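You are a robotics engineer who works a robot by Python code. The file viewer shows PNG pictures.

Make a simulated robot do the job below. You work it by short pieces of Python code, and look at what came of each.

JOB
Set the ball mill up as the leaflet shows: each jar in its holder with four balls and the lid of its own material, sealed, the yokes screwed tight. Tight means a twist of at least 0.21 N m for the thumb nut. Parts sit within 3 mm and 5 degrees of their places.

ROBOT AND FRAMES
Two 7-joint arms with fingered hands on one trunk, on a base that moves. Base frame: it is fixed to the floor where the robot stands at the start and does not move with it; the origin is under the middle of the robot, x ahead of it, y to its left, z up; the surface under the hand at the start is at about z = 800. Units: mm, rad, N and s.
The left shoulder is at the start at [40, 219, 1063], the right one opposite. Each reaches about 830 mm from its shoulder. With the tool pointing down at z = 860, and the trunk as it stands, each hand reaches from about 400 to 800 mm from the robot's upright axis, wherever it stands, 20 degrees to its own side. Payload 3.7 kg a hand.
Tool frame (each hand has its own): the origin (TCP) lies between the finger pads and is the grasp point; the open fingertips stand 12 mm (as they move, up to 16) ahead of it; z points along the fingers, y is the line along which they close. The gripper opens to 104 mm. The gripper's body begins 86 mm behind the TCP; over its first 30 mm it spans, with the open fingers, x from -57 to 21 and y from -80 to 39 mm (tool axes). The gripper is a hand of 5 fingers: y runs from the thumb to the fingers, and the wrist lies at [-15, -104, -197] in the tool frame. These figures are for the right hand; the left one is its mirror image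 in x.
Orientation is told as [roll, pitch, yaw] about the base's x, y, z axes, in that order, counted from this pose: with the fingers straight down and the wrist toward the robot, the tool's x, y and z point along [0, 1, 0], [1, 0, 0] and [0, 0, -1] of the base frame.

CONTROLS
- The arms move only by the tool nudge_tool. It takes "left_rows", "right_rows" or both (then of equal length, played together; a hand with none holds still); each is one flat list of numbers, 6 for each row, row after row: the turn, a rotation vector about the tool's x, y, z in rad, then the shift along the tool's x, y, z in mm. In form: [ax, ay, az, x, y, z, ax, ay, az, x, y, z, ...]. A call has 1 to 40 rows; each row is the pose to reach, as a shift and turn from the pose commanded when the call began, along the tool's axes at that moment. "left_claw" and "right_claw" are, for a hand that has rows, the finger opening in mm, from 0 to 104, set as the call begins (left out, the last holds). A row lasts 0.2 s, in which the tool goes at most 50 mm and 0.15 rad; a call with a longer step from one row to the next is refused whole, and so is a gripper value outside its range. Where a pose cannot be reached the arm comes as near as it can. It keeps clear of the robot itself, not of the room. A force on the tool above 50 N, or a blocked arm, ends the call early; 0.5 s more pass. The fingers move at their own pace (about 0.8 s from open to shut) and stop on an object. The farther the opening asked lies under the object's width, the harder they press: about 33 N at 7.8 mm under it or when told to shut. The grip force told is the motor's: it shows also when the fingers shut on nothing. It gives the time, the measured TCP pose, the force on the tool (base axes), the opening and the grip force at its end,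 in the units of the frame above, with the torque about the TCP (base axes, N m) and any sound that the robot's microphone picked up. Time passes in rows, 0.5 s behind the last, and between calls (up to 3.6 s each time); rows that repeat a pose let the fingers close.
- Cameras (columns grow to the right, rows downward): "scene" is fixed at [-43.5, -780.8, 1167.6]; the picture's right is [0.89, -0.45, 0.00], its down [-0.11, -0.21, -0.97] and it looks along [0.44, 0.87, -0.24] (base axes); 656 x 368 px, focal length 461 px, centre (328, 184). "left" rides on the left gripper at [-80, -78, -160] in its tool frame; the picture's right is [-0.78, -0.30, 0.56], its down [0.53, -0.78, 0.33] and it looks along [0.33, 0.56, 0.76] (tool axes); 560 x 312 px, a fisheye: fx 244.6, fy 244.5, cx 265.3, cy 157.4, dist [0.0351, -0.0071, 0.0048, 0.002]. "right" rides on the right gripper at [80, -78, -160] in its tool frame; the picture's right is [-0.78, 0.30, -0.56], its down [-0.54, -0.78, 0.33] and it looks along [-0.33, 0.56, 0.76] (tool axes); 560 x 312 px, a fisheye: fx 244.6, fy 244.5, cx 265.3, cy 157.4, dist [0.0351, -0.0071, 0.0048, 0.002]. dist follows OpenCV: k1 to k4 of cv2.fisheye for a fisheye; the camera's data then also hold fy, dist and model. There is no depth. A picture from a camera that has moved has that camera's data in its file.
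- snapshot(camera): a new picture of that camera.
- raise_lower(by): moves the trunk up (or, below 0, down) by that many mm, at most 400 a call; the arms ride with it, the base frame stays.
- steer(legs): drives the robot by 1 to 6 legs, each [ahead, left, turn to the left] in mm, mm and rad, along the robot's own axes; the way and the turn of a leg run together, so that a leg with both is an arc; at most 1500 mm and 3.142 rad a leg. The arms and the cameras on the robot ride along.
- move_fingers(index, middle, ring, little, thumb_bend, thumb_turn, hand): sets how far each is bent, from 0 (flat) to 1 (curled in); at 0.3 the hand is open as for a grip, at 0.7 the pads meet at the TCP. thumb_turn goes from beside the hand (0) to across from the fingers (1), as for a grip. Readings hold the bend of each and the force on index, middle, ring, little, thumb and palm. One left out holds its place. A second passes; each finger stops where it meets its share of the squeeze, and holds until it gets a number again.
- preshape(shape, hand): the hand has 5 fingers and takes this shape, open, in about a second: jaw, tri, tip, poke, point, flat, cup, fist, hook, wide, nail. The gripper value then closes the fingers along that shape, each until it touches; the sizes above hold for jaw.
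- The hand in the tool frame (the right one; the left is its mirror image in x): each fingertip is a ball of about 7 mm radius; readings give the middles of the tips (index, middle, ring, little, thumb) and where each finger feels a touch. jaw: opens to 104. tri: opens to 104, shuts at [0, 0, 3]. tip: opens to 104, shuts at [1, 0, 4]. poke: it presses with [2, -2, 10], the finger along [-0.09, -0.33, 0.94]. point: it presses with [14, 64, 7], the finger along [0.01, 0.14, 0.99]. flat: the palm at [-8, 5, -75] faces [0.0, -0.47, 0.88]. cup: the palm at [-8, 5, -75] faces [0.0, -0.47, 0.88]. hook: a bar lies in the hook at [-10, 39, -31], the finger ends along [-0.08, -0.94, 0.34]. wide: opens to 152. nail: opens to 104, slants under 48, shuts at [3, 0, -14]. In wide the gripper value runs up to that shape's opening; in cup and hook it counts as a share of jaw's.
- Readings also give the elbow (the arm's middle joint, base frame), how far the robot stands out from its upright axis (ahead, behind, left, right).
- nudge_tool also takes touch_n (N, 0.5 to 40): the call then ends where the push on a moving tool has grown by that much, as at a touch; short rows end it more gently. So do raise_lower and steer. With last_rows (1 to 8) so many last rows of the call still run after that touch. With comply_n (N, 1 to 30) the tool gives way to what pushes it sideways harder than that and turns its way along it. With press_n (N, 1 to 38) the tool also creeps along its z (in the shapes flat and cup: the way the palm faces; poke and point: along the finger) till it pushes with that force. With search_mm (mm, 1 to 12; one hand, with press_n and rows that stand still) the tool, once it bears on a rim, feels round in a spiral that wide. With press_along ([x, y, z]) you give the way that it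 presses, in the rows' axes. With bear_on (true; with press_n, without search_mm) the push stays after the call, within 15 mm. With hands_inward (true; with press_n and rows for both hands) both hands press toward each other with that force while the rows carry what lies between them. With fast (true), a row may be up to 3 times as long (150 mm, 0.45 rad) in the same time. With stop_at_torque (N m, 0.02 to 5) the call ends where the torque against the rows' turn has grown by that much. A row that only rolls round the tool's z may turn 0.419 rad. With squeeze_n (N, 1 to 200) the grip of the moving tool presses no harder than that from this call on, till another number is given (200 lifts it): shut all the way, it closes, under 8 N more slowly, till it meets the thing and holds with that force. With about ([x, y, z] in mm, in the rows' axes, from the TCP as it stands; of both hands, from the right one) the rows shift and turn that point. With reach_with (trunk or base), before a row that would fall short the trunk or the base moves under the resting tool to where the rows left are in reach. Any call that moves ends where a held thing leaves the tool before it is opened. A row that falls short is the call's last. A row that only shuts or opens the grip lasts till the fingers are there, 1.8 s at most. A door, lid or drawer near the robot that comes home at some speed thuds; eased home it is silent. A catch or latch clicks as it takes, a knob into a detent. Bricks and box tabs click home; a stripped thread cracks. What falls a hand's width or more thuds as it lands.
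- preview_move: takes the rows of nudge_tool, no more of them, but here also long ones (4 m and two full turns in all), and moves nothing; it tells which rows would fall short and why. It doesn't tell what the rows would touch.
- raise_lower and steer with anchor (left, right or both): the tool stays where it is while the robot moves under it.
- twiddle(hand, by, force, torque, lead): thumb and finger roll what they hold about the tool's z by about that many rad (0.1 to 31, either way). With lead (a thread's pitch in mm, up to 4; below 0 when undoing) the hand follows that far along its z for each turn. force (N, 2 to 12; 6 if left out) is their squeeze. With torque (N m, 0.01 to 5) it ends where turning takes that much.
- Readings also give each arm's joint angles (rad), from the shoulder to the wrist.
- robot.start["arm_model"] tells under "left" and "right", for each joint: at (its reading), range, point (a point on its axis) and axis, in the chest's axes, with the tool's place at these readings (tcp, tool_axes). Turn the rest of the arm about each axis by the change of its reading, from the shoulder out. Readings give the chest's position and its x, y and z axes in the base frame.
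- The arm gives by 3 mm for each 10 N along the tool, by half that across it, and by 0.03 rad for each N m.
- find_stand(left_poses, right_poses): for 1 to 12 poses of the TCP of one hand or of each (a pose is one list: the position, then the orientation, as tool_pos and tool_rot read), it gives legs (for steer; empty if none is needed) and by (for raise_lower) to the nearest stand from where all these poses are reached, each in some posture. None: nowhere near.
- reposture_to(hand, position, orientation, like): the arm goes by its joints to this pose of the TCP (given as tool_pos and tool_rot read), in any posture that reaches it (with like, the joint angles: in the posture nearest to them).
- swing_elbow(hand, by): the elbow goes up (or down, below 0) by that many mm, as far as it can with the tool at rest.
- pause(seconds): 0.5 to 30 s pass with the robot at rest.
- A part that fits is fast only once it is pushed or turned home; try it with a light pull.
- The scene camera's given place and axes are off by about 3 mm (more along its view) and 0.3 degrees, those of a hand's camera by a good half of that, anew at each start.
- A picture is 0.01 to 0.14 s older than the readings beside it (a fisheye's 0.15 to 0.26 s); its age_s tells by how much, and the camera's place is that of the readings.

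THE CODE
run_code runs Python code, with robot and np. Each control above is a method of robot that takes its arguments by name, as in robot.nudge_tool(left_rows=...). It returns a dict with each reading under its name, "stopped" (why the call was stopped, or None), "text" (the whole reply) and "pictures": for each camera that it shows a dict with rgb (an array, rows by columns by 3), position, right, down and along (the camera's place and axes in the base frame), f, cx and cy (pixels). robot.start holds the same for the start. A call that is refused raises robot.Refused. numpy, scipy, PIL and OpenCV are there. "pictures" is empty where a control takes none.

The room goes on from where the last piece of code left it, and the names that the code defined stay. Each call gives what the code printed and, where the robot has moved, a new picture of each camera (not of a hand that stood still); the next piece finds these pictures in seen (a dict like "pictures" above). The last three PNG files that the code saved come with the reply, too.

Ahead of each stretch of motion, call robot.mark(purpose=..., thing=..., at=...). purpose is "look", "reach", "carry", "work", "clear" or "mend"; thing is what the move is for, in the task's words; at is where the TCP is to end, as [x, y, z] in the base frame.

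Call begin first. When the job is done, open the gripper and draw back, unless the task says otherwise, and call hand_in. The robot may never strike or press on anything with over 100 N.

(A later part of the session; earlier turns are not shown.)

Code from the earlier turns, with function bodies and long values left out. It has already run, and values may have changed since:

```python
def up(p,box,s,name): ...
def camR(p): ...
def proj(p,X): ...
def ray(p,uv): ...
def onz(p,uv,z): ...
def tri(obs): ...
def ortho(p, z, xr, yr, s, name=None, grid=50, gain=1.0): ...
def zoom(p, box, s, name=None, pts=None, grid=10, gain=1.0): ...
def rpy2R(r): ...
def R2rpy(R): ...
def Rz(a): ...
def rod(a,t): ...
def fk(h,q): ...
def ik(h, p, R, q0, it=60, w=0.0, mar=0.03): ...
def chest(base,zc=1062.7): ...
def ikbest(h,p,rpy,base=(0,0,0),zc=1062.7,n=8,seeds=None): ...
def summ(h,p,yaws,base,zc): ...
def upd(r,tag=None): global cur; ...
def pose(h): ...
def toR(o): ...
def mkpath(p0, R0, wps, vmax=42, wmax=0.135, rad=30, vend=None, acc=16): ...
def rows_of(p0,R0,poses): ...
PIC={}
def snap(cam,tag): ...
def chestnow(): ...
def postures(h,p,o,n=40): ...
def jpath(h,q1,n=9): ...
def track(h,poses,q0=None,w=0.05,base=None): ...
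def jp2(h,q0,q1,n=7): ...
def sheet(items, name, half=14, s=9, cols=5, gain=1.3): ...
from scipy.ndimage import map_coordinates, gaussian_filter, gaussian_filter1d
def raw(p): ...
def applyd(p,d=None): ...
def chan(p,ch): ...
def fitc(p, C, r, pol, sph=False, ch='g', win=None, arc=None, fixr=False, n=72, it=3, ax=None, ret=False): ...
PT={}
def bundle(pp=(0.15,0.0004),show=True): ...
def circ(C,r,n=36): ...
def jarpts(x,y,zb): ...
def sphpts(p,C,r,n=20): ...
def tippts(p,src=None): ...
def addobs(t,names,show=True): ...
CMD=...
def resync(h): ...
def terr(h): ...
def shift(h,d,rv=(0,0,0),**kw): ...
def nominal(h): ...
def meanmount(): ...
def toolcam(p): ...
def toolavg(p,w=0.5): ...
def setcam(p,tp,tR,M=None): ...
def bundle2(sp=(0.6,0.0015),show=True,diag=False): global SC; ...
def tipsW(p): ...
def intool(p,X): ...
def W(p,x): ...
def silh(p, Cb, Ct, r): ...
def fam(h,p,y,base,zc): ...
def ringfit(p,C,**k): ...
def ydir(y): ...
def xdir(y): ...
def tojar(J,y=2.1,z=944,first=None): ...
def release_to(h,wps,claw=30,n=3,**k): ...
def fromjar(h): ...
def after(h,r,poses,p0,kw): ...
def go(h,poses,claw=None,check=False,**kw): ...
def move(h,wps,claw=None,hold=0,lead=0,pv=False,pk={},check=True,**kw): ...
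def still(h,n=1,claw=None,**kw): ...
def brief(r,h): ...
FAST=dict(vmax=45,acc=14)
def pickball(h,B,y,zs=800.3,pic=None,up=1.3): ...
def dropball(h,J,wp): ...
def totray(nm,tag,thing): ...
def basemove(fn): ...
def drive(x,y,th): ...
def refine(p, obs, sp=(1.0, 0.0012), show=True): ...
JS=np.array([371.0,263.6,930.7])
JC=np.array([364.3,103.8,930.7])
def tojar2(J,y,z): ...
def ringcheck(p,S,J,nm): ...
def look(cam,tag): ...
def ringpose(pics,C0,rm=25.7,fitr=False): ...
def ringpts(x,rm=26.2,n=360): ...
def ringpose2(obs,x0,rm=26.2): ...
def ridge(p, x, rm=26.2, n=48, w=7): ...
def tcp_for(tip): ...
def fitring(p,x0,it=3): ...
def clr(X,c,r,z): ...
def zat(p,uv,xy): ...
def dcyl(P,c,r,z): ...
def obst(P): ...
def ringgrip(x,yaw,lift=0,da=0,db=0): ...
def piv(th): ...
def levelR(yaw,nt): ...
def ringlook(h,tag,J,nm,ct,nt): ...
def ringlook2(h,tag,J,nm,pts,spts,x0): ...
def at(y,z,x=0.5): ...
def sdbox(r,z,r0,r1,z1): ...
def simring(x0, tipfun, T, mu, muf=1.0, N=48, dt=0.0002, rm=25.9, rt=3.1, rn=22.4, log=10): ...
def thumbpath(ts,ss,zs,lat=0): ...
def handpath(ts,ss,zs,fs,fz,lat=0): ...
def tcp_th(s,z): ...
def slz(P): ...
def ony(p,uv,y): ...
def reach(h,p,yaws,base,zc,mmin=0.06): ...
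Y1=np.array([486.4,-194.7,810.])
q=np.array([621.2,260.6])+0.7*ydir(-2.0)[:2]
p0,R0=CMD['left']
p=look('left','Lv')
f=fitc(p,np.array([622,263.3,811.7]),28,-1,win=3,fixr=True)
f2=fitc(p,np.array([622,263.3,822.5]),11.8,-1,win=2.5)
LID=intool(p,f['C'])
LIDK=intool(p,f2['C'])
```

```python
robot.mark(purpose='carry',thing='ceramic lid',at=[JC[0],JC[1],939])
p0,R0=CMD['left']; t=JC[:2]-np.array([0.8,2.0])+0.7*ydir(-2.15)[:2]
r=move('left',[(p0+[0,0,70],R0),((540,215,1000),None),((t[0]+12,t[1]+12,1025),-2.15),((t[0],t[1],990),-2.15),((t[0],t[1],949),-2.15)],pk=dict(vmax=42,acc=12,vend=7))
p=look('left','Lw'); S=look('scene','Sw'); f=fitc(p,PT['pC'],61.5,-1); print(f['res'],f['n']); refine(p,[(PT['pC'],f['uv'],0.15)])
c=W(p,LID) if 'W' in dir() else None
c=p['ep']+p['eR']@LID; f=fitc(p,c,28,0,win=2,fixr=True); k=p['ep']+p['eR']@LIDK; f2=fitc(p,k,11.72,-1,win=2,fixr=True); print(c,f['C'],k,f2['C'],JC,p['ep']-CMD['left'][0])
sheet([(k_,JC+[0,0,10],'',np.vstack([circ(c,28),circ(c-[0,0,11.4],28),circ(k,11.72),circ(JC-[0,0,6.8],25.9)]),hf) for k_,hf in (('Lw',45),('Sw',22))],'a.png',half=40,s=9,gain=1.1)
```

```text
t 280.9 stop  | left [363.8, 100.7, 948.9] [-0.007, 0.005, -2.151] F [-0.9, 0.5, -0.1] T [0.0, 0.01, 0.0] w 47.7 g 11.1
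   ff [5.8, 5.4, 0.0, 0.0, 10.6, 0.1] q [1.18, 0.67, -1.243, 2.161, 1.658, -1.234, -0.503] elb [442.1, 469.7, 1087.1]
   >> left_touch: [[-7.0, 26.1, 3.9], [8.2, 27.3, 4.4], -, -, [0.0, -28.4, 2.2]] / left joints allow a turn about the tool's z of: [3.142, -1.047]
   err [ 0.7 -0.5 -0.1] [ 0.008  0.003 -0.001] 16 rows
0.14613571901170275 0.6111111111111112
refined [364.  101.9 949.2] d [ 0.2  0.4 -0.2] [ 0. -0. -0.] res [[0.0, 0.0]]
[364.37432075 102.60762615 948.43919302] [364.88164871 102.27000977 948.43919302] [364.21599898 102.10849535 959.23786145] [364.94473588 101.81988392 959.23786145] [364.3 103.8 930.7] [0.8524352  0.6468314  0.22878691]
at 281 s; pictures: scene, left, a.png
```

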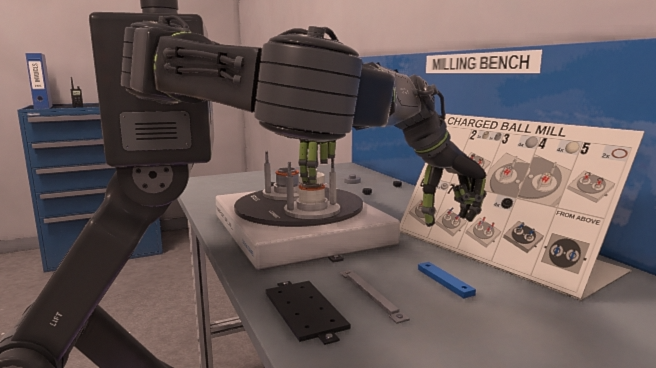

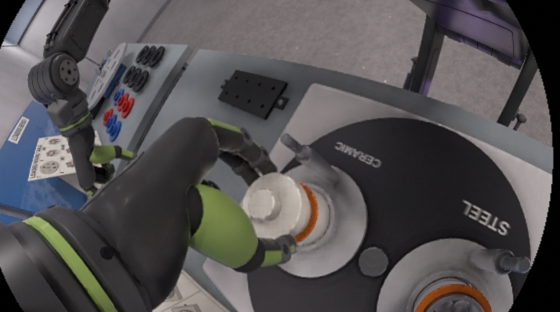

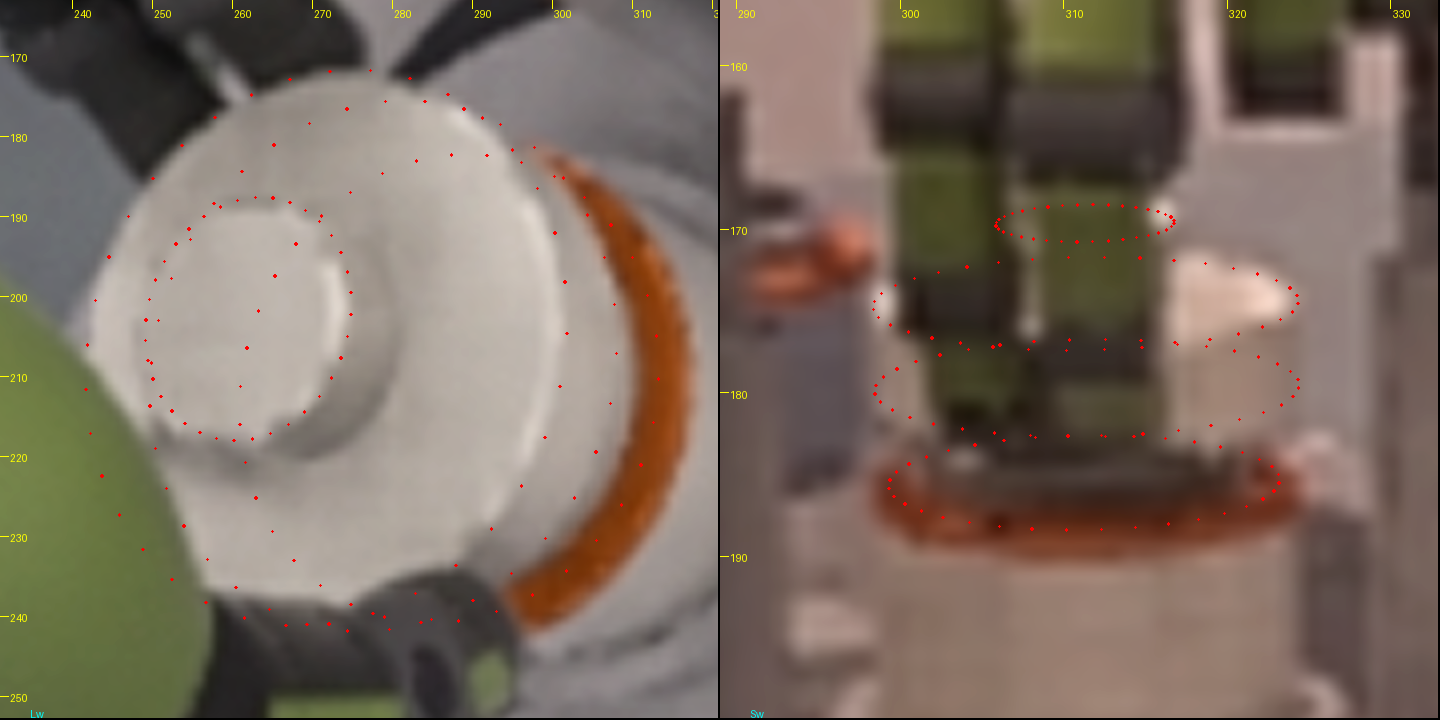

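```python
p0,R0=CMD['left']; d=np.array([-0.3,1.4,0])
r=go('left',[(p0+d+[0,0,-z],R0) for z in (2,4,5.5,7,8.5,10,11.5,13,14.5)],touch_n=4)
p=look('left','Lx'); S=look('scene','Sx2'); f=fitc(p,PT['pC'],61.5,-1); refine(p,[(PT['pC'],f['uv'],0.15)])
c=p['ep']+p['eR']@LID; f=fitc(p,c,28,0,win=2,fixr=True); k=p['ep']+p['eR']@LIDK; f2=fitc(p,k,11.72,-1,win=2,fixr=True); print(c,f['C'],k,f2['C'],JC,p['ep']-CMD['left'][0])
sheet([(k_,JC+[0,0,10],'',np.vstack([circ(c,28),circ(c-[0,0,11.4],28),circ(k,11.72),circ(JC-[0,0,6.8],25.9)]),hf) for k_,hf in (('Lx',45),('Sx2',22))],'a.png',half=40,s=9,gain=1.1)
```

```text
t 283.3 stop stopped in row 9 (left hand): the force on the tool changed by as much | left [363.8, 103.3, 937.9] [-0.005, 0.005, -2.151] F [0.5, 0.1, 0.4] T [0.01, -0.02, 0.0] w 47.7 g 10.7
   ff [5.7, 5.6, 0.1, 0.0, 11.0, 0.0] q [1.154, 0.679, -1.253, 2.159, 1.637, -1.222, -0.522] elb [437.0, 472.8, 1080.4]
   >> left_touch: [[-6.3, 26.0, 4.2], [8.4, 26.5, 4.0], -, -, [0.4, -27.8, 3.6]] / left joints allow a turn about the tool's z of: [3.142, -1.047]
   err [1.  0.7 3.4] [ 0.007  0.001 -0.001] 9 rows
refined [364.1 104.5 938. ] d [-0.1  0.4 -0.2] [0. 0. 0.] res [[0.0, 0.0]]
[364.5519958  105.26704159 937.23736403] [364.94693558 104.77264869 937.23736403] [364.37930969 104.76513095 948.03568346] [365.03661886 104.44359514 948.03568346] [364.3 103.8 930.7] [1.32962724 1.90572991 0.12622069]
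at 283 s; pictures: scene, left, a.png
```

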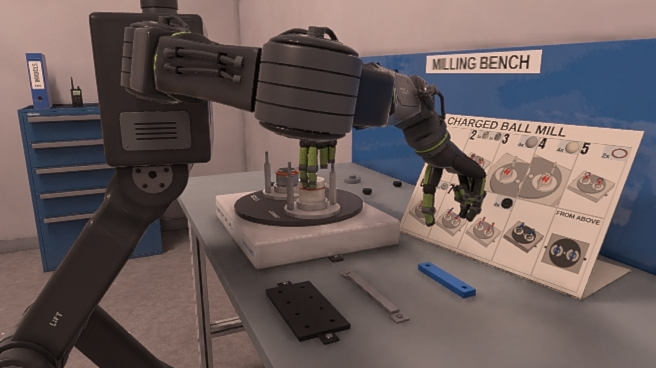

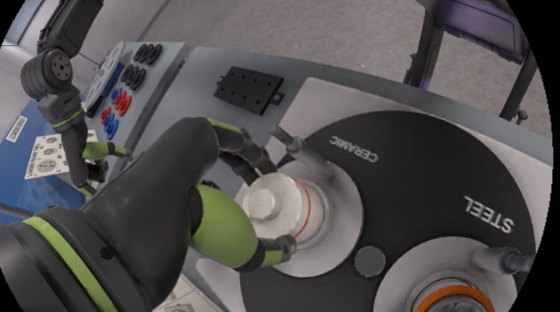

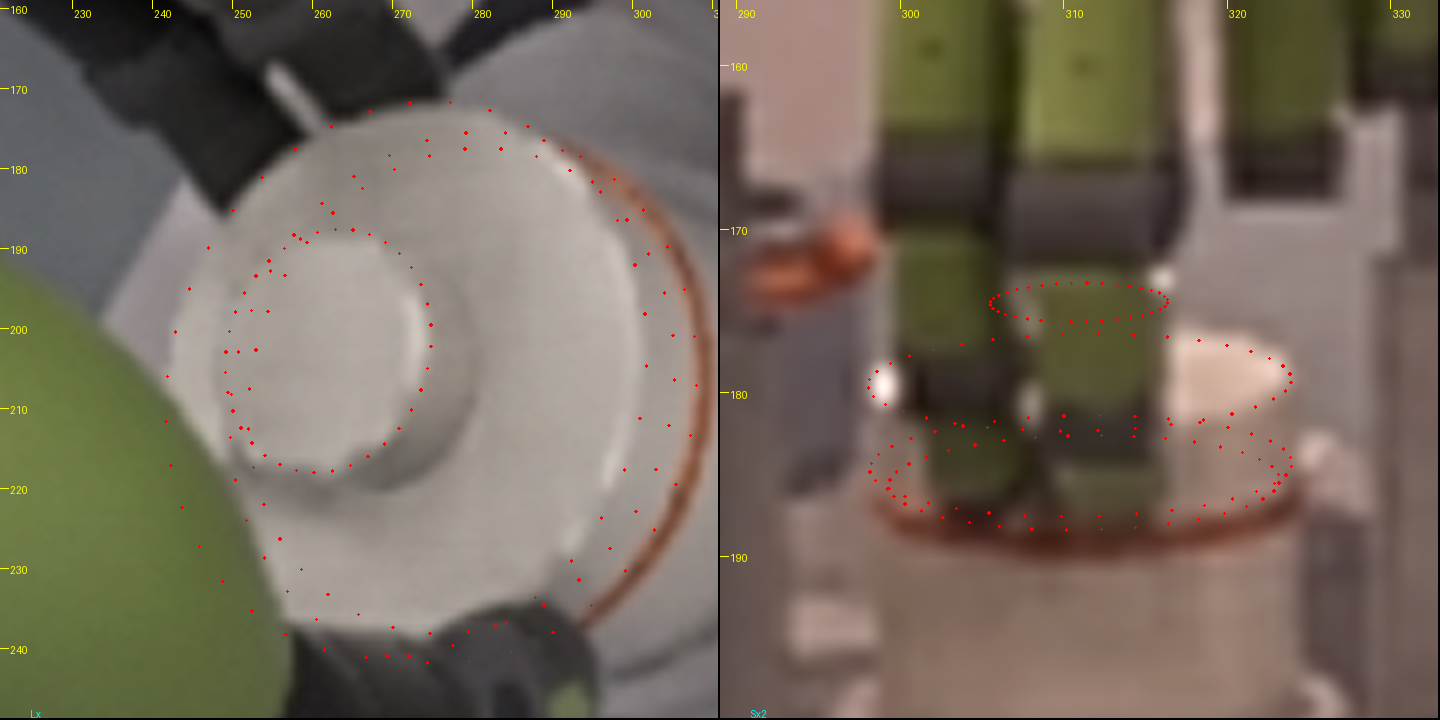

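```python
robot.mark(purpose='work',thing='ceramic lid',at=pose('left')[0].tolist())
r=still('left',4,press_n=10)
p=look('left','Ly'); S=look('scene','Sy'); f=fitc(p,PT['pC'],61.5,-1); refine(p,[(PT['pC'],f['uv'],0.15)])
c=p['ep']+p['eR']@LID; f=fitc(p,c,28,0,win=2,fixr=True); k=p['ep']+p['eR']@LIDK; f2=fitc(p,k,11.72,-1,win=2,fixr=True); print(c,f['C'],k,f2['C'],JC,p['ep']-CMD['left'][0])
sheet([(k_,JC+[0,0,10],'',np.vstack([circ(c,28),circ(k,11.72)]),hf) for k_,hf in (('Ly',45),('Sy',22))],'a.png',half=40,s=9,gain=1.1)
p0,R0=CMD['left']; LS=np.array([722.3,549.2,811.7])
move('left',[((p0[0],p0[1],985),R0),((p0[0]+8,p0[1]+15,1022),R0),((560,380,1020),None),((LS[0],LS[1],890),-0.5),((LS[0],LS[1],812),-0.5)],pv=True,pk=FAST)
```

```text
t 284.3 stop  | left [364.8, 103.6, 938.1] [0.001, 0.004, -2.151] F [-0.5, 1.3, 8.7] T [0.02, 0.0, -0.01] w 47.8 g 11.1
   ff [6.2, 5.8, 0.0, 0.0, 11.7, 0.1] q [1.15, 0.679, -1.255, 2.155, 1.634, -1.216, -0.527] elb [436.1, 470.4, 1079.0]
   >> left_mean force: [-0.44, 0.63, 6.42] / left_touch: [[-6.6, 26.4, 3.1], [7.6, 26.1, 4.4], -, -, [-0.1, -28.0, 2.1]] / left joints allow a turn about the tool's z of: [3.142, -1.047]
   err [2.  1.  0.2] [ 0.003 -0.003 -0.001] 4 rows
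refined [364.  104.2 937.7] d [-1.1  0.4 -0.3] [ 0.      0.0001 -0.    ] res [[0.0, -0.0]]
[364.39428065 104.95373846 936.87354564] [364.81285332 104.01768088 936.87354564] [364.20096275 104.50695357 947.67393678] [365.01392413 103.68775336 947.67393678] [364.3 103.8 930.7] [ 1.17039851  1.59646325 -0.43457034]
20 rows: every row is in reach
left fingertips at the last pose, as now bent (base frame): [[747.0, 530.0, 805.0], [755.0, 545.0, 805.0], [733.0, 575.0, 875.0], [737.0, 586.0, 880.0], [695.0, 568.0, 806.0]]
at 284 s; pictures: scene, a.png
```

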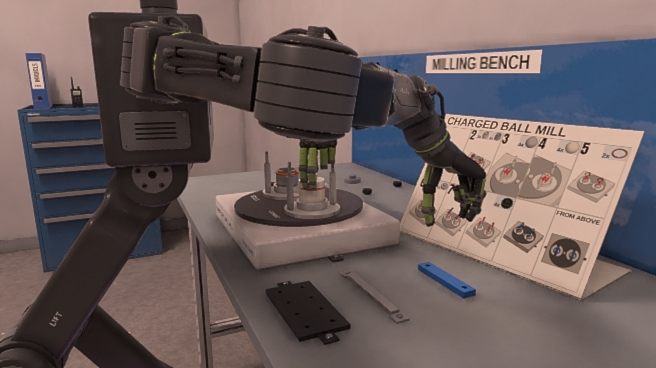

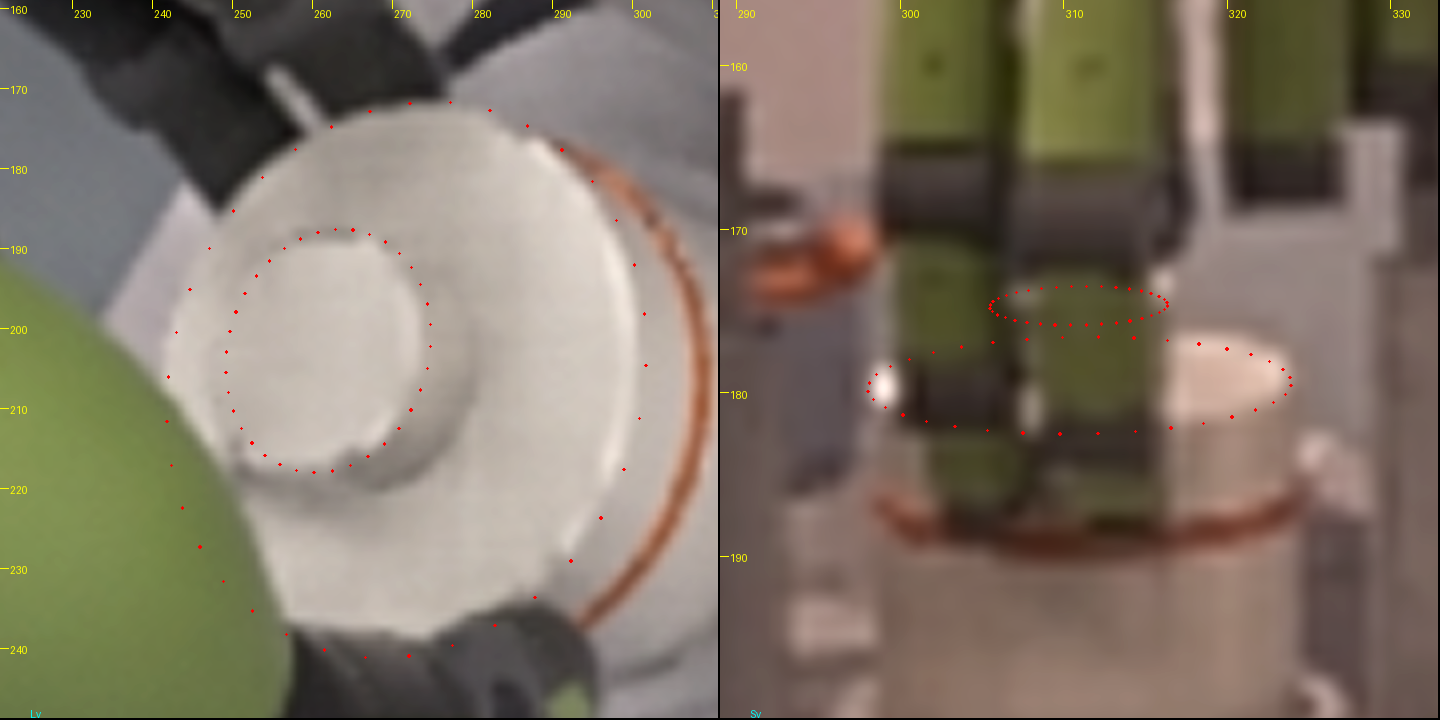

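```python
robot.mark(purpose='clear',thing='ceramic lid',at=[364,104,1020])
r=still('left',1,claw=70)
robot.mark(purpose='reach',thing='steel lid',at=[LS[0],LS[1],812.6])
p0,R0=CMD['left']
r=move('left',[((p0[0],p0[1],985),R0),((p0[0]+8,p0[1]+15,1022),R0),((560,380,1020),None),((LS[0],LS[1],900),-0.5),((LS[0],LS[1],850),-0.5)],pk=dict(vmax=45,acc=14,vend=9))
p=look('left','Lz'); S=look('scene','Sz')
f=fitc(p,LS,28,0,win=5,fixr=True); print(f['C'].round(2),f['res'],f['n'],intool(p,f['C']).round(1)); f2=fitc(p,f['C']+[0,0,10.8],11.72,0,win=2.5,fixr=True); print(f2['C'].round(2),f2['r'],intool(p,f2['C']).round(1))
sheet([('Lz',f['C'],'',np.vstack([circ(f['C'],28),circ(f2['C'],f2['r'])]),45),('Sz',JC+[0,0,5],'',None,22)],'a.png',half=40,s=9,gain=1.2)
```

```text
t 287.3 stop  | left [364.3, 101.5, 937.3] [-0.001, 0.007, -2.152] F [0.7, 0.6, 0.1] T [0.01, 0.03, 0.02] w 70.3 g 0.1
   ff [0.0, 0.0, 0.0, 0.0, 0.0, 0.0] q [1.152, 0.677, -1.255, 2.161, 1.632, -1.22, -0.52] elb [436.1, 470.4, 1079.0]
   >> left_mean force: [0.14, 0.02, 0.07] / left joints allow a turn about the tool's z of: [3.142, -1.047]
   err [ 1.5 -1.1 -0.8] [ 0.006 -0.003 -0.002] 1 rows
t 291.7 stop  | left [722.9, 553.2, 846.1] [0.004, 0.002, -0.503] F [0.0, 0.0, 0.2] T [-0.01, -0.01, 0.03] w 70.3 g 0.0
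   ff [0.0, 0.1, 0.0, 0.0, 0.0, 0.0] q [0.949, 1.145, -1.047, 0.937, 1.803, -0.843, -0.698] elb [349.0, 595.9, 1100.9]
   >> left joints allow a turn about the tool's z of: [0.349, -2.443]
   err [ 0.6  4.  -3.9] [ 0.004 -0.    -0.003] 20 rows
[721.39 546.68 811.7 ] 0.5074193428086122 0.8611111111111112 [-6.5  1.6 34. ]
[721.26 547.41 822.5 ] 11.72 [-5.9  1.1 23.2]
at 292 s; pictures: scene, left, a.png
```

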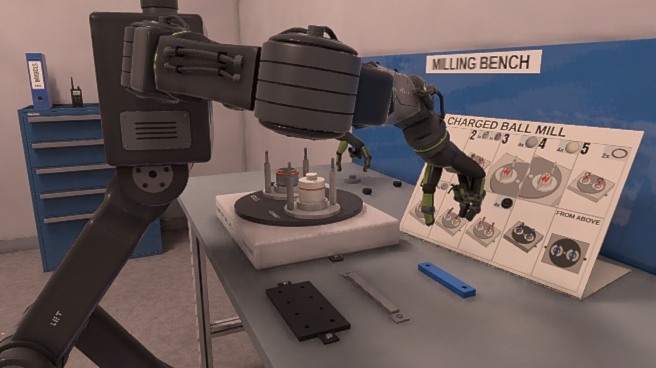

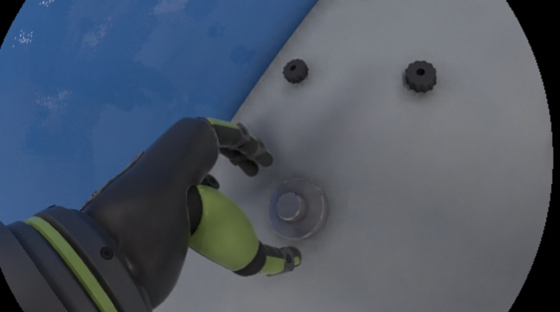

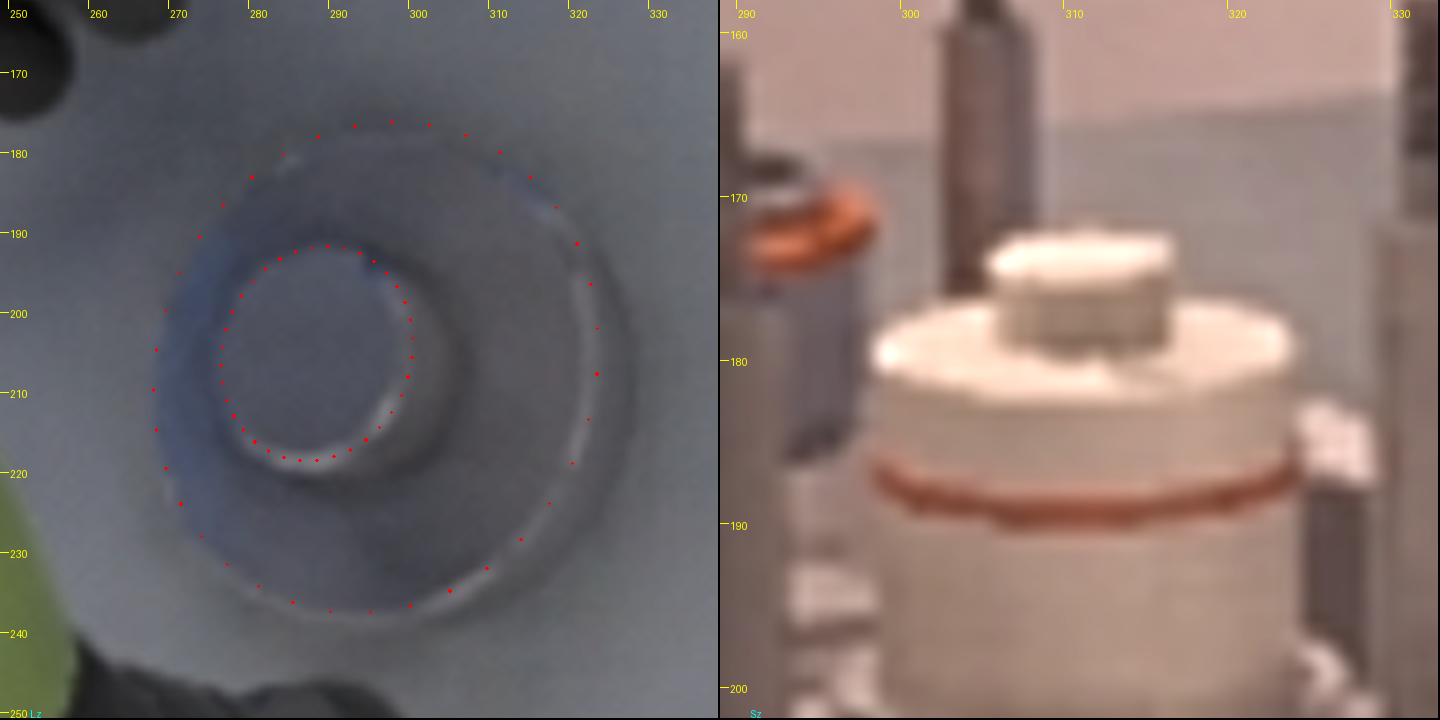

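```python
p0,R0=CMD['left']; d=np.array([-1.7,-6.1,0])
r=move('left',[(p0+d+[0,0,-14],R0),(p0+d+[0,0,-28],R0)],pk=dict(vmax=20,acc=8,vend=5))
p=look('left','La1')
f=fitc(p,np.array([721.4,546.9,811.7]),28,0,win=2.5,fixr=True); print(f['C'].round(2),f['res'],f['n'],intool(p,f['C']).round(1)); f2=fitc(p,f['C']+[0,0,10.8],11.72,0,win=2,fixr=True); print(f2['C'].round(2),f2['r'],intool(p,f2['C']).round(1))
c=p['ep']+p['eR']@[-0.1,-0.8,0]; c[2]=811.7
sheet([('La1',f['C'],'want',np.vstack([circ(c,28),circ(c+[0,0,10.8],11.72)]),45),('La1',f['C'],'fit',np.vstack([circ(f['C'],28),circ(f2['C'],11.72)]),45)],'a.png',half=40,s=9,gain=1.6)
```

```text
t 293.6 stop  | left [722.8, 546.1, 819.8] [0.004, 0.005, -0.5] F [0.7, -1.1, -0.8] T [0.02, -0.02, 0.01] w 70.3 g 0.0
   ff [0.0, 0.0, 0.0, 0.0, 0.0, 0.0] q [0.902, 1.11, -1.04, 0.915, 1.81, -0.796, -0.716] elb [351.7, 587.2, 1090.3]
   >> left joints allow a turn about the tool's z of: [0.349, -0.175]
   err [ 2.2  3.  -2.2] [ 0.006  0.002 -0.   ] 4 rows
[721.44 546.63 811.7 ] 0.22722957437753522 0.75 [ 0.3 -1.7  8.1]
[722.03 546.74 822.5 ] 11.72 [ 0.7 -1.2 -2.7]
at 294 s; pictures: scene, left, a.png
```

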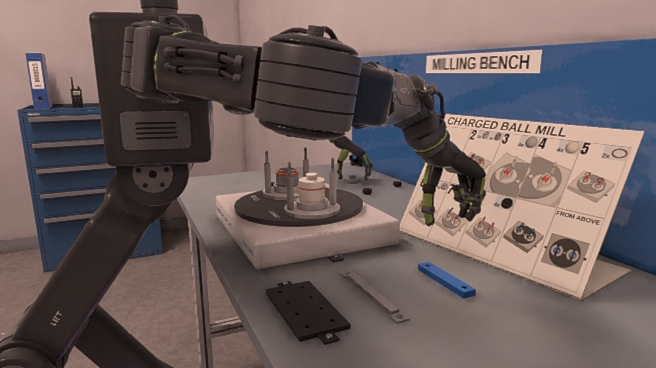

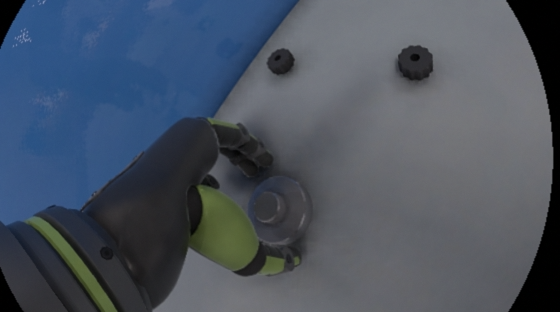

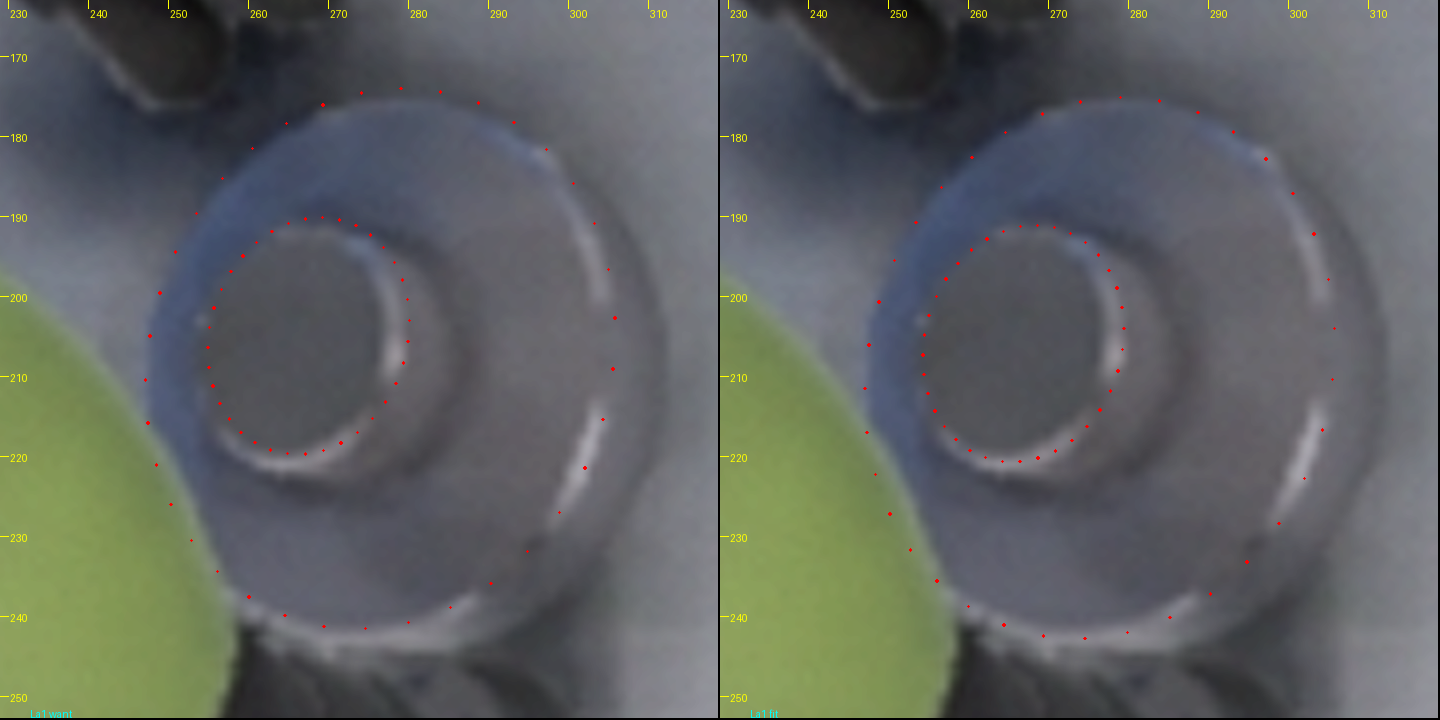

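```python
p0,R0=CMD['left']; d=np.array([-0.6,0.8,0])
r=go('left',[(p0+d+[0,0,-z],R0) for z in (3,5.5,7.3)],touch_n=2)
r=still('left',2,claw=35,squeeze_n=7)
r=still('left',1,claw=35,squeeze_n=13)
p=look('left','La2'); c=p['ep']+p['eR']@LID; f=fitc(p,np.r_[c[:2],811.7],28,0,win=2,fixr=True); print(f['C'].round(2),f['res'],f['n'],intool(p,f['C']).round(1)); f2=fitc(p,f['C']+[0,0,10.8],11.72,0,win=2,fixr=True); print(f2['C'].round(2),f2['r'],intool(p,f2['C']).round(1))
sheet([('La2',f['C'],'',np.vstack([circ(f['C'],28),circ(f2['C'],f2['r'])]),45)],'a.png',half=40,s=9,gain=1.6)
p0,R0=CMD['left']; t=JS[:2]-np.array([0.8,1.0])+0.7*ydir(-2.15)[:2]
wpS=[(p0+[0,0,60],R0),((560,410,990),None),((t[0]+14,t[1]+10,1022),-2.15),((t[0],t[1],990),-2.15),((t[0],t[1],949),-2.15)]
move('left',wpS+[((t[0],t[1],934),-2.15)],pv=True)
```

```text
t 294.7 stop  | left [722.0, 544.4, 813.1] [0.005, 0.002, -0.503] F [-0.8, -0.3, 0.5] T [-0.01, -0.04, 0.02] w 70.3 g 0.0
   ff [0.0, 0.9, 0.0, 0.1, 0.0, 0.0] q [0.888, 1.1, -1.035, 0.902, 1.815, -0.784, -0.73] elb [355.3, 585.6, 1088.8]
   >> left_touch: [-, [11.8, 43.1, 12.8], -, -, -] / left joints allow a turn about the tool's z of: [0.349, -0.175]
   err [ 2.   0.5 -1.6] [ 0.005 -0.001 -0.003] 3 rows
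t 296.0 stop  | left [722.1, 544.4, 812.7] [0.003, 0.002, -0.503] F [-0.7, 0.5, 0.2] T [-0.02, -0.04, 0.01] w 49.3 g 6.7
   ff [3.4, 3.5, 0.1, 0.1, 6.6, 0.1] q [0.887, 1.1, -1.035, 0.902, 1.817, -0.784, -0.73] elb [355.3, 585.6, 1088.8]
   >> left_mean force: [0.17, 0.1, 0.28] / left_touch: [[-7.7, 26.9, 6.2], [8.7, 26.9, 3.7], -, -, [-0.9, -28.1, 2.7]] / left joints allow a turn about the tool's z of: [0.349, -0.175]
   err [ 2.1  0.5 -2. ] [ 0.004  0.    -0.003] 2 rows
t 296.7 stop  | left [722.2, 544.3, 812.8] [0.003, 0.0, -0.503] F [1.3, -0.5, 0.0] T [-0.03, -0.05, 0.0] w 47.7 g 13.1
   ff [6.2, 6.9, 0.0, 0.1, 11.8, 0.1] q [0.887, 1.1, -1.035, 0.902, 1.817, -0.782, -0.731] elb [353.8, 587.8, 1088.0]
   >> left_mean force: [0.42, -0.04, 0.75] / left_touch: [[-8.1, 26.3, 5.6], [7.6, 27.2, 4.2], -, -, [-0.2, -28.4, 3.1]] / left joints allow a turn about the tool's z of: [0.349, -0.175]
   err [ 2.2  0.4 -1.9] [ 0.003 -0.001 -0.003] 1 rows
[723.1  547.14 811.7 ] 0.14574364269511442 0.6388888888888888 [ 2.3 -0.4  0.5]
[723.39 547.75 822.5 ] 11.72 [  3.   -0.4 -10.3]
19 rows: every row is in reach
left fingertips at the last pose, as now bent (base frame): [[347.0, 244.0, 925.0], [362.0, 233.0, 925.0], [395.0, 255.0, 994.0], [405.0, 248.0, 999.0], [389.0, 291.0, 926.0]]
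at 297 s; pictures: scene, left, a.png
```

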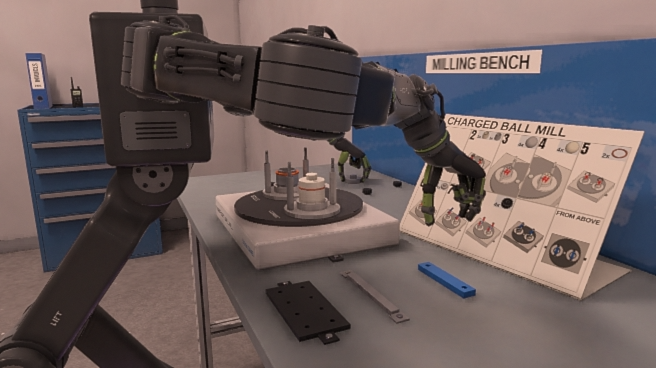

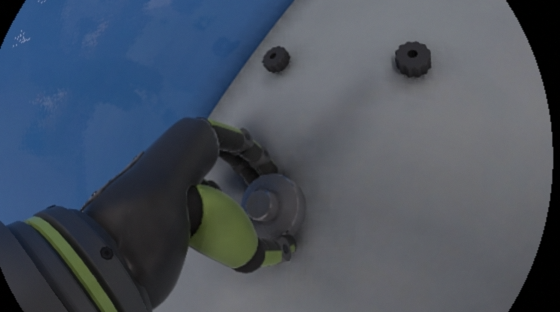

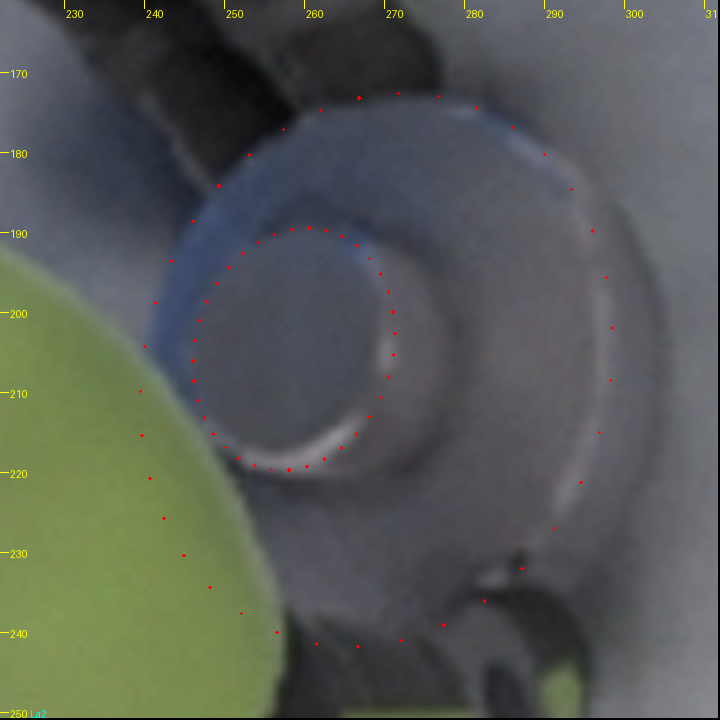

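```python
robot.mark(purpose='mend',thing='steel lid',at=[723.3,547.2,812.7])
p0,R0=CMD['left']; d=R0@np.array([2.9,0.2,0])
r=go('left',[(p0+d*0.5+[0,0,0.5],R0),(p0+d+[0,0,0.5],R0)],claw=62)
p=look('left','La3'); f=fitc(p,np.r_[723.1,547.2,811.7],28,0,win=2,fixr=True); f2=fitc(p,f['C']+[0,0,10.8],11.72,0,win=2,fixr=True); print(intool(p,f['C']).round(1),intool(p,f2['C']).round(1),f2['uv'])
if abs(intool(p,f2['C'])[0])<1.6:
    r=still('left',2,claw=35,squeeze_n=7)
    r=still('left',1,claw=35,squeeze_n=12)
    p=look('left','La3'); f=fitc(p,np.r_[723.1,547.2,811.7],28,0,win=2,fixr=True); f2=fitc(p,f['C']+[0,0,10.8],11.72,0,win=2,fixr=True); print(intool(p,f['C']).round(1),intool(p,f2['C']).round(1),f2['uv'])
sheet([('La3',f['C'],'',np.vstack([circ(f['C'],28),circ(f2['C'],f2['r'])]),45)],'a.png',half=40,s=9,gain=1.6)
```

```text
t 297.6 stop  | left [724.6, 547.0, 813.0] [0.003, 0.002, -0.503] F [0.4, -0.1, -0.5] T [-0.04, 0.01, 0.0] w 62.6 g 0.0
   ff [0.0, 0.0, 0.1, 0.0, 0.1, 0.1] q [0.894, 1.091, -1.03, 0.88, 1.82, -0.794, -0.747] elb [355.2, 583.1, 1086.7]
   >> left joints allow a turn about the tool's z of: [0.349, -0.175]
   err [ 3.   0.7 -2.2] [ 0.004  0.    -0.003] 2 rows
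[ 0.8 -1.1  0.9] [ 1.5 -1.3 -9.9] [260.58941166 204.66130224]
t 298.9 stop  | left [724.7, 547.0, 813.0] [0.003, 0.004, -0.503] F [-0.2, -0.2, -0.5] T [-0.01, 0.0, -0.02] w 49.8 g 6.9
   ff [2.8, 3.8, 0.1, 0.0, 6.7, 0.1] q [0.894, 1.091, -1.031, 0.88, 1.819, -0.794, -0.745] elb [355.2, 583.1, 1086.7]
   >> left_mean force: [-0.13, -0.14, -0.02] / left_touch: [[-6.7, 26.3, 4.5], [6.9, 27.6, 4.5], -, -, [0.2, -27.6, 3.5]] / left joints allow a turn about the tool's z of: [0.349, -0.175]
   err [ 3.1  0.7 -2.2] [ 0.005  0.002 -0.003] 2 rows
t 299.5 stop  | left [724.7, 546.9, 813.0] [0.003, 0.002, -0.503] F [-0.3, 1.0, -0.7] T [-0.01, -0.05, 0.04] w 48.6 g 11.6
   ff [5.3, 6.3, 0.0, 0.0, 11.5, 0.0] q [0.894, 1.091, -1.03, 0.88, 1.82, -0.794, -0.747] elb [355.2, 583.1, 1086.7]
   >> left_mean force: [0.07, 0.03, 0.14] / left_touch: [[-7.6, 25.5, 4.4], [6.7, 27.4, 4.5], -, -, [0.1, -28.6, 3.4]] / left joints allow a turn about the tool's z of: [0.349, -0.175]
   err [ 3.1  0.6 -2.2] [ 0.004  0.    -0.003] 1 rows
[ 0.9 -0.1  0.9] [ 1.2 -0.1 -9.9] [260.38980419 203.16912178]
at 300 s; pictures: scene, a.png
```

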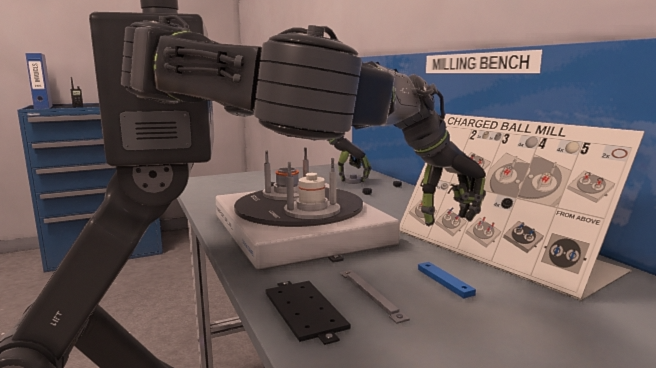

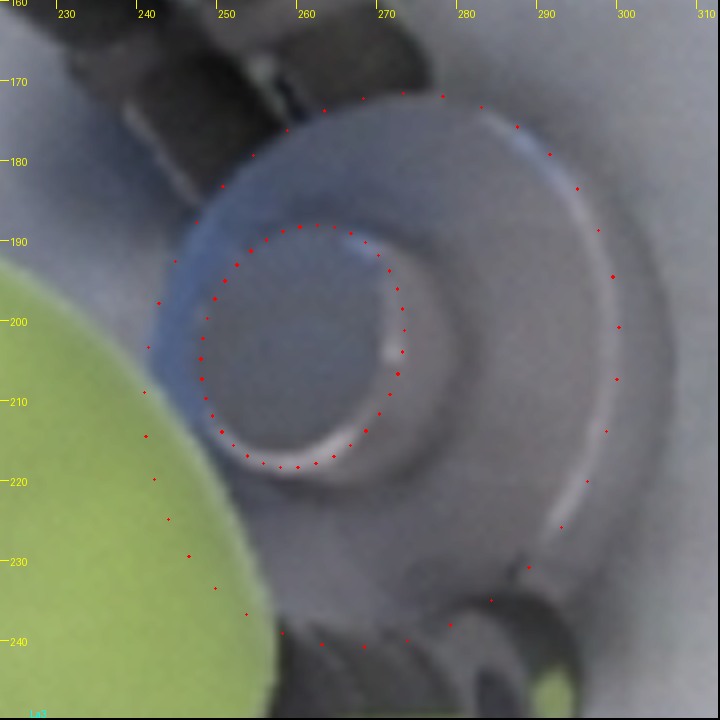

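```python
LID=np.array([1.0,-0.4,0.9]); LIDK=np.array([1.1,-0.2,-9.9])
pp=PIC['Ls']; f=fitc(pp,JS,19.2,0,win=1.5,fixr=True); print('mouth',f['C'].round(2),f['res'],f['n'])
robot.mark(purpose='carry',thing='steel lid',at=[JS[0],JS[1],938])
p0,R0=CMD['left']; t=JS[:2]-np.array([1.0,1.2])-(toR(-2.15)@LID)[:2]
r=move('left',[(p0+[0,0,60],R0),((560,410,990),None),((t[0]+14,t[1]+10,1022),-2.15),((t[0],t[1],990),-2.15),((t[0],t[1],949),-2.15)],pk=dict(vmax=42,acc=12,vend=7))
def lidlook(tag,J,nm):
    p=look('left',tag); S=look('scene','S'+tag); f=fitc(p,PT[nm],61.5,-1); refine(p,[(PT[nm],f['uv'],0.15)])
    c=p['ep']+p['eR']@LID; f=fitc(p,c,28,0,win=2,fixr=True); k=p['ep']+p['eR']@LIDK; f2=fitc(p,k,11.72,0,win=2,fixr=True); print(c.round(1),f['C'].round(1),k.round(1),f2['C'].round(1),J,(p['ep']-CMD['left'][0]).round(1),f2['uv'])
    sheet([(k_,J+[0,0,10],'',np.vstack([circ(c,28),circ(c-[0,0,11.4],28),circ(k,11.72),circ(J-[0,0,6.8],25.9)]),hf) for k_,hf in ((tag,45),('S'+tag,22))],'a.png',half=40,s=9,gain=1.3); return p
p=lidlook('La4',JS,'pS')
```

```text
mouth [371.8  264.55 930.7 ] 0.1973007149514494 0.5694444444444444
t 304.4 stop  | left [369.1, 264.6, 944.8] [0.002, 0.005, -2.153] F [0.0, -0.1, -2.3] T [-0.01, -0.02, -0.03] w 47.9 g 11.6
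   ff [5.5, 6.0, 0.0, 0.0, 11.3, 0.0] q [0.995, 1.267, -1.066, 2.325, 1.929, -1.251, -0.96] elb [327.4, 614.1, 1126.0]
   >> left_touch: [[-7.3, 26.2, 4.3], [7.2, 27.0, 3.8], -, -, [-0.4, -27.9, 3.5]] / left joints allow a turn about the tool's z of: [2.967, -0.524]
   err [ 0.2  2.  -4.2] [ 0.003 -0.004 -0.003] 20 rows
refined [368.6 264.8 945.3] d [-1.1  0.  -0.1] [ 0.      0.0001 -0.    ] res [[0.0, -0.0]]
[369.7 264.6 944.4] [369.4 265.3 944.4] [369.6 264.3 955.2] [369.9 263.5 955.2] [371.  263.6 930.7] [-0.3  2.2 -3.7] [259.59928472 202.99790602]
at 304 s; pictures: scene, left, a.png
```

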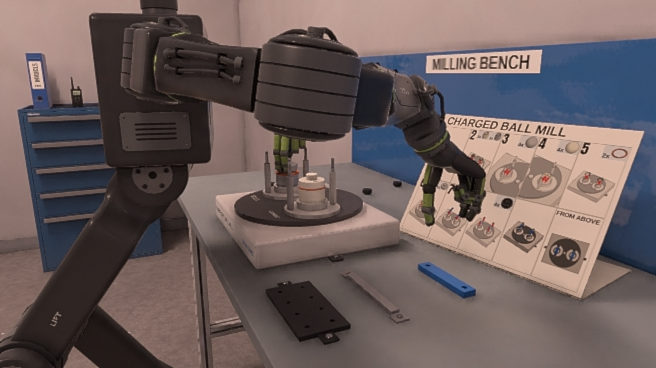

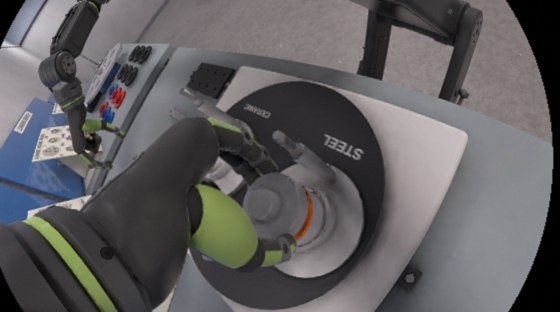

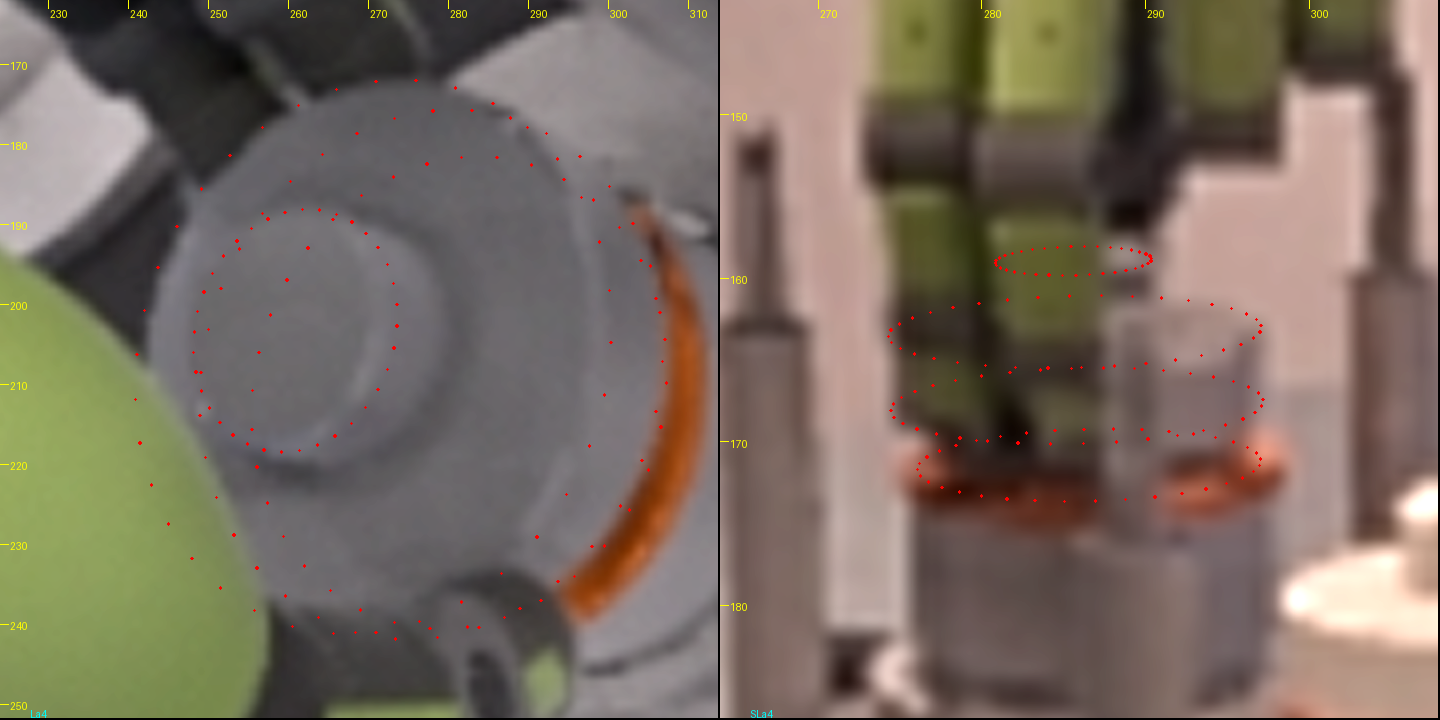

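```python
def ringarc(p,J,z=923.5):
    a=p['rgb'].astype(float); img=(a[...,0]-a[...,2])/(a[...,0]+a[...,2]+20); out=[]
    C=np.r_[J[:2],z]; d=C-p['position']; d/=np.linalg.norm(d)
    for an in np.linspace(0,2*np.pi,120,endpoint=False):
        e=np.array([np.cos(an),np.sin(an),0]); t=np.array([-np.sin(an),np.cos(an),0]); n=np.cross(t,d); n/=np.linalg.norm(n); n*=np.sign(n@e)
        s=np.linspace(-2,7,91); uv=proj(p,C+25.9*e+s[:,None]*n); I=map_coordinates(img,[uv[:,1],uv[:,0]],order=1)
        if I.max()>0.45 and I[-1]<0.1:
            j=np.where(I>0.5*I.max())[0][-1]; out.append((n[0],n[1],s[j],an))
    o=np.array(out); sol=np.linalg.lstsq(o[:,:2],o[:,2]-3.1,rcond=None)[0]; return J[:2]+sol,np.degrees(o[:,3]).round(0)[[0,-1]],np.std(o[:,:2]@sol-o[:,2])
for tg,J in (('Lw',JC),('La4',JS),('Ls',JS),('Rf',JC)): print(tg,ringarc(PIC[tg],J))
```

```text
Lw (array([365.11200324, 103.64341792]), array([ 57., 174.]), 0.18005167681109457)
La4 (array([371.17977736, 264.42206408]), array([ 66., 141.]), 0.0654790415341769)
Ls (array([371.85443182, 264.01332047]), array([  0., 357.]), 0.16506489384348794)
Rf (array([364.93910783, 103.11926362]), array([141., 351.]), 0.19625700183130812)
at 304 s; pictures: none, as the robot has not moved
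```

```python
p0,R0=CMD['left']; d=np.array([1.4,-0.2,0])
r=go('left',[(p0+d+[0,0,-z],R0) for z in (0.5,2,3.5,5,6.5,8,9.5,11,12.5)],touch_n=4)
p=lidlook('La5',JS,'pS')
```

```text
t 306.3 stop stopped in row 7 (left hand): the force on the tool changed by as much | left [372.0, 263.5, 937.8] [0.002, 0.003, -2.153] F [-0.6, 0.3, -0.6] T [-0.05, 0.0, -0.01] w 47.9 g 11.7
   ff [5.8, 6.9, 0.1, 0.0, 11.5, 0.0] q [0.981, 1.258, -1.073, 2.309, 1.913, -1.246, -0.974] elb [331.2, 612.4, 1120.9]
   >> left_touch: [[-7.8, 25.9, 4.2], [6.8, 27.1, 4.9], -, -, [-0.3, -28.0, 3.2]] / left joints allow a turn about the tool's z of: [2.967, -0.524]
   err [1.7 1.1 1.3] [ 0.001 -0.003 -0.003] 9 rows
refined [371.9 264.2 938.4] d [-0.3  0.3 -0.2] [ 0.  0. -0.] res [[0.0, -0.0]]
[373.  264.  937.5] [372.9 264.2 937.5] [372.9 263.7 948.3] [372.7 263.4 948.3] [371.  263.6 930.7] [1.5 1.8 0.6] [260.29982653 202.74009376]
at 307 s; pictures: scene, left, a.png
```

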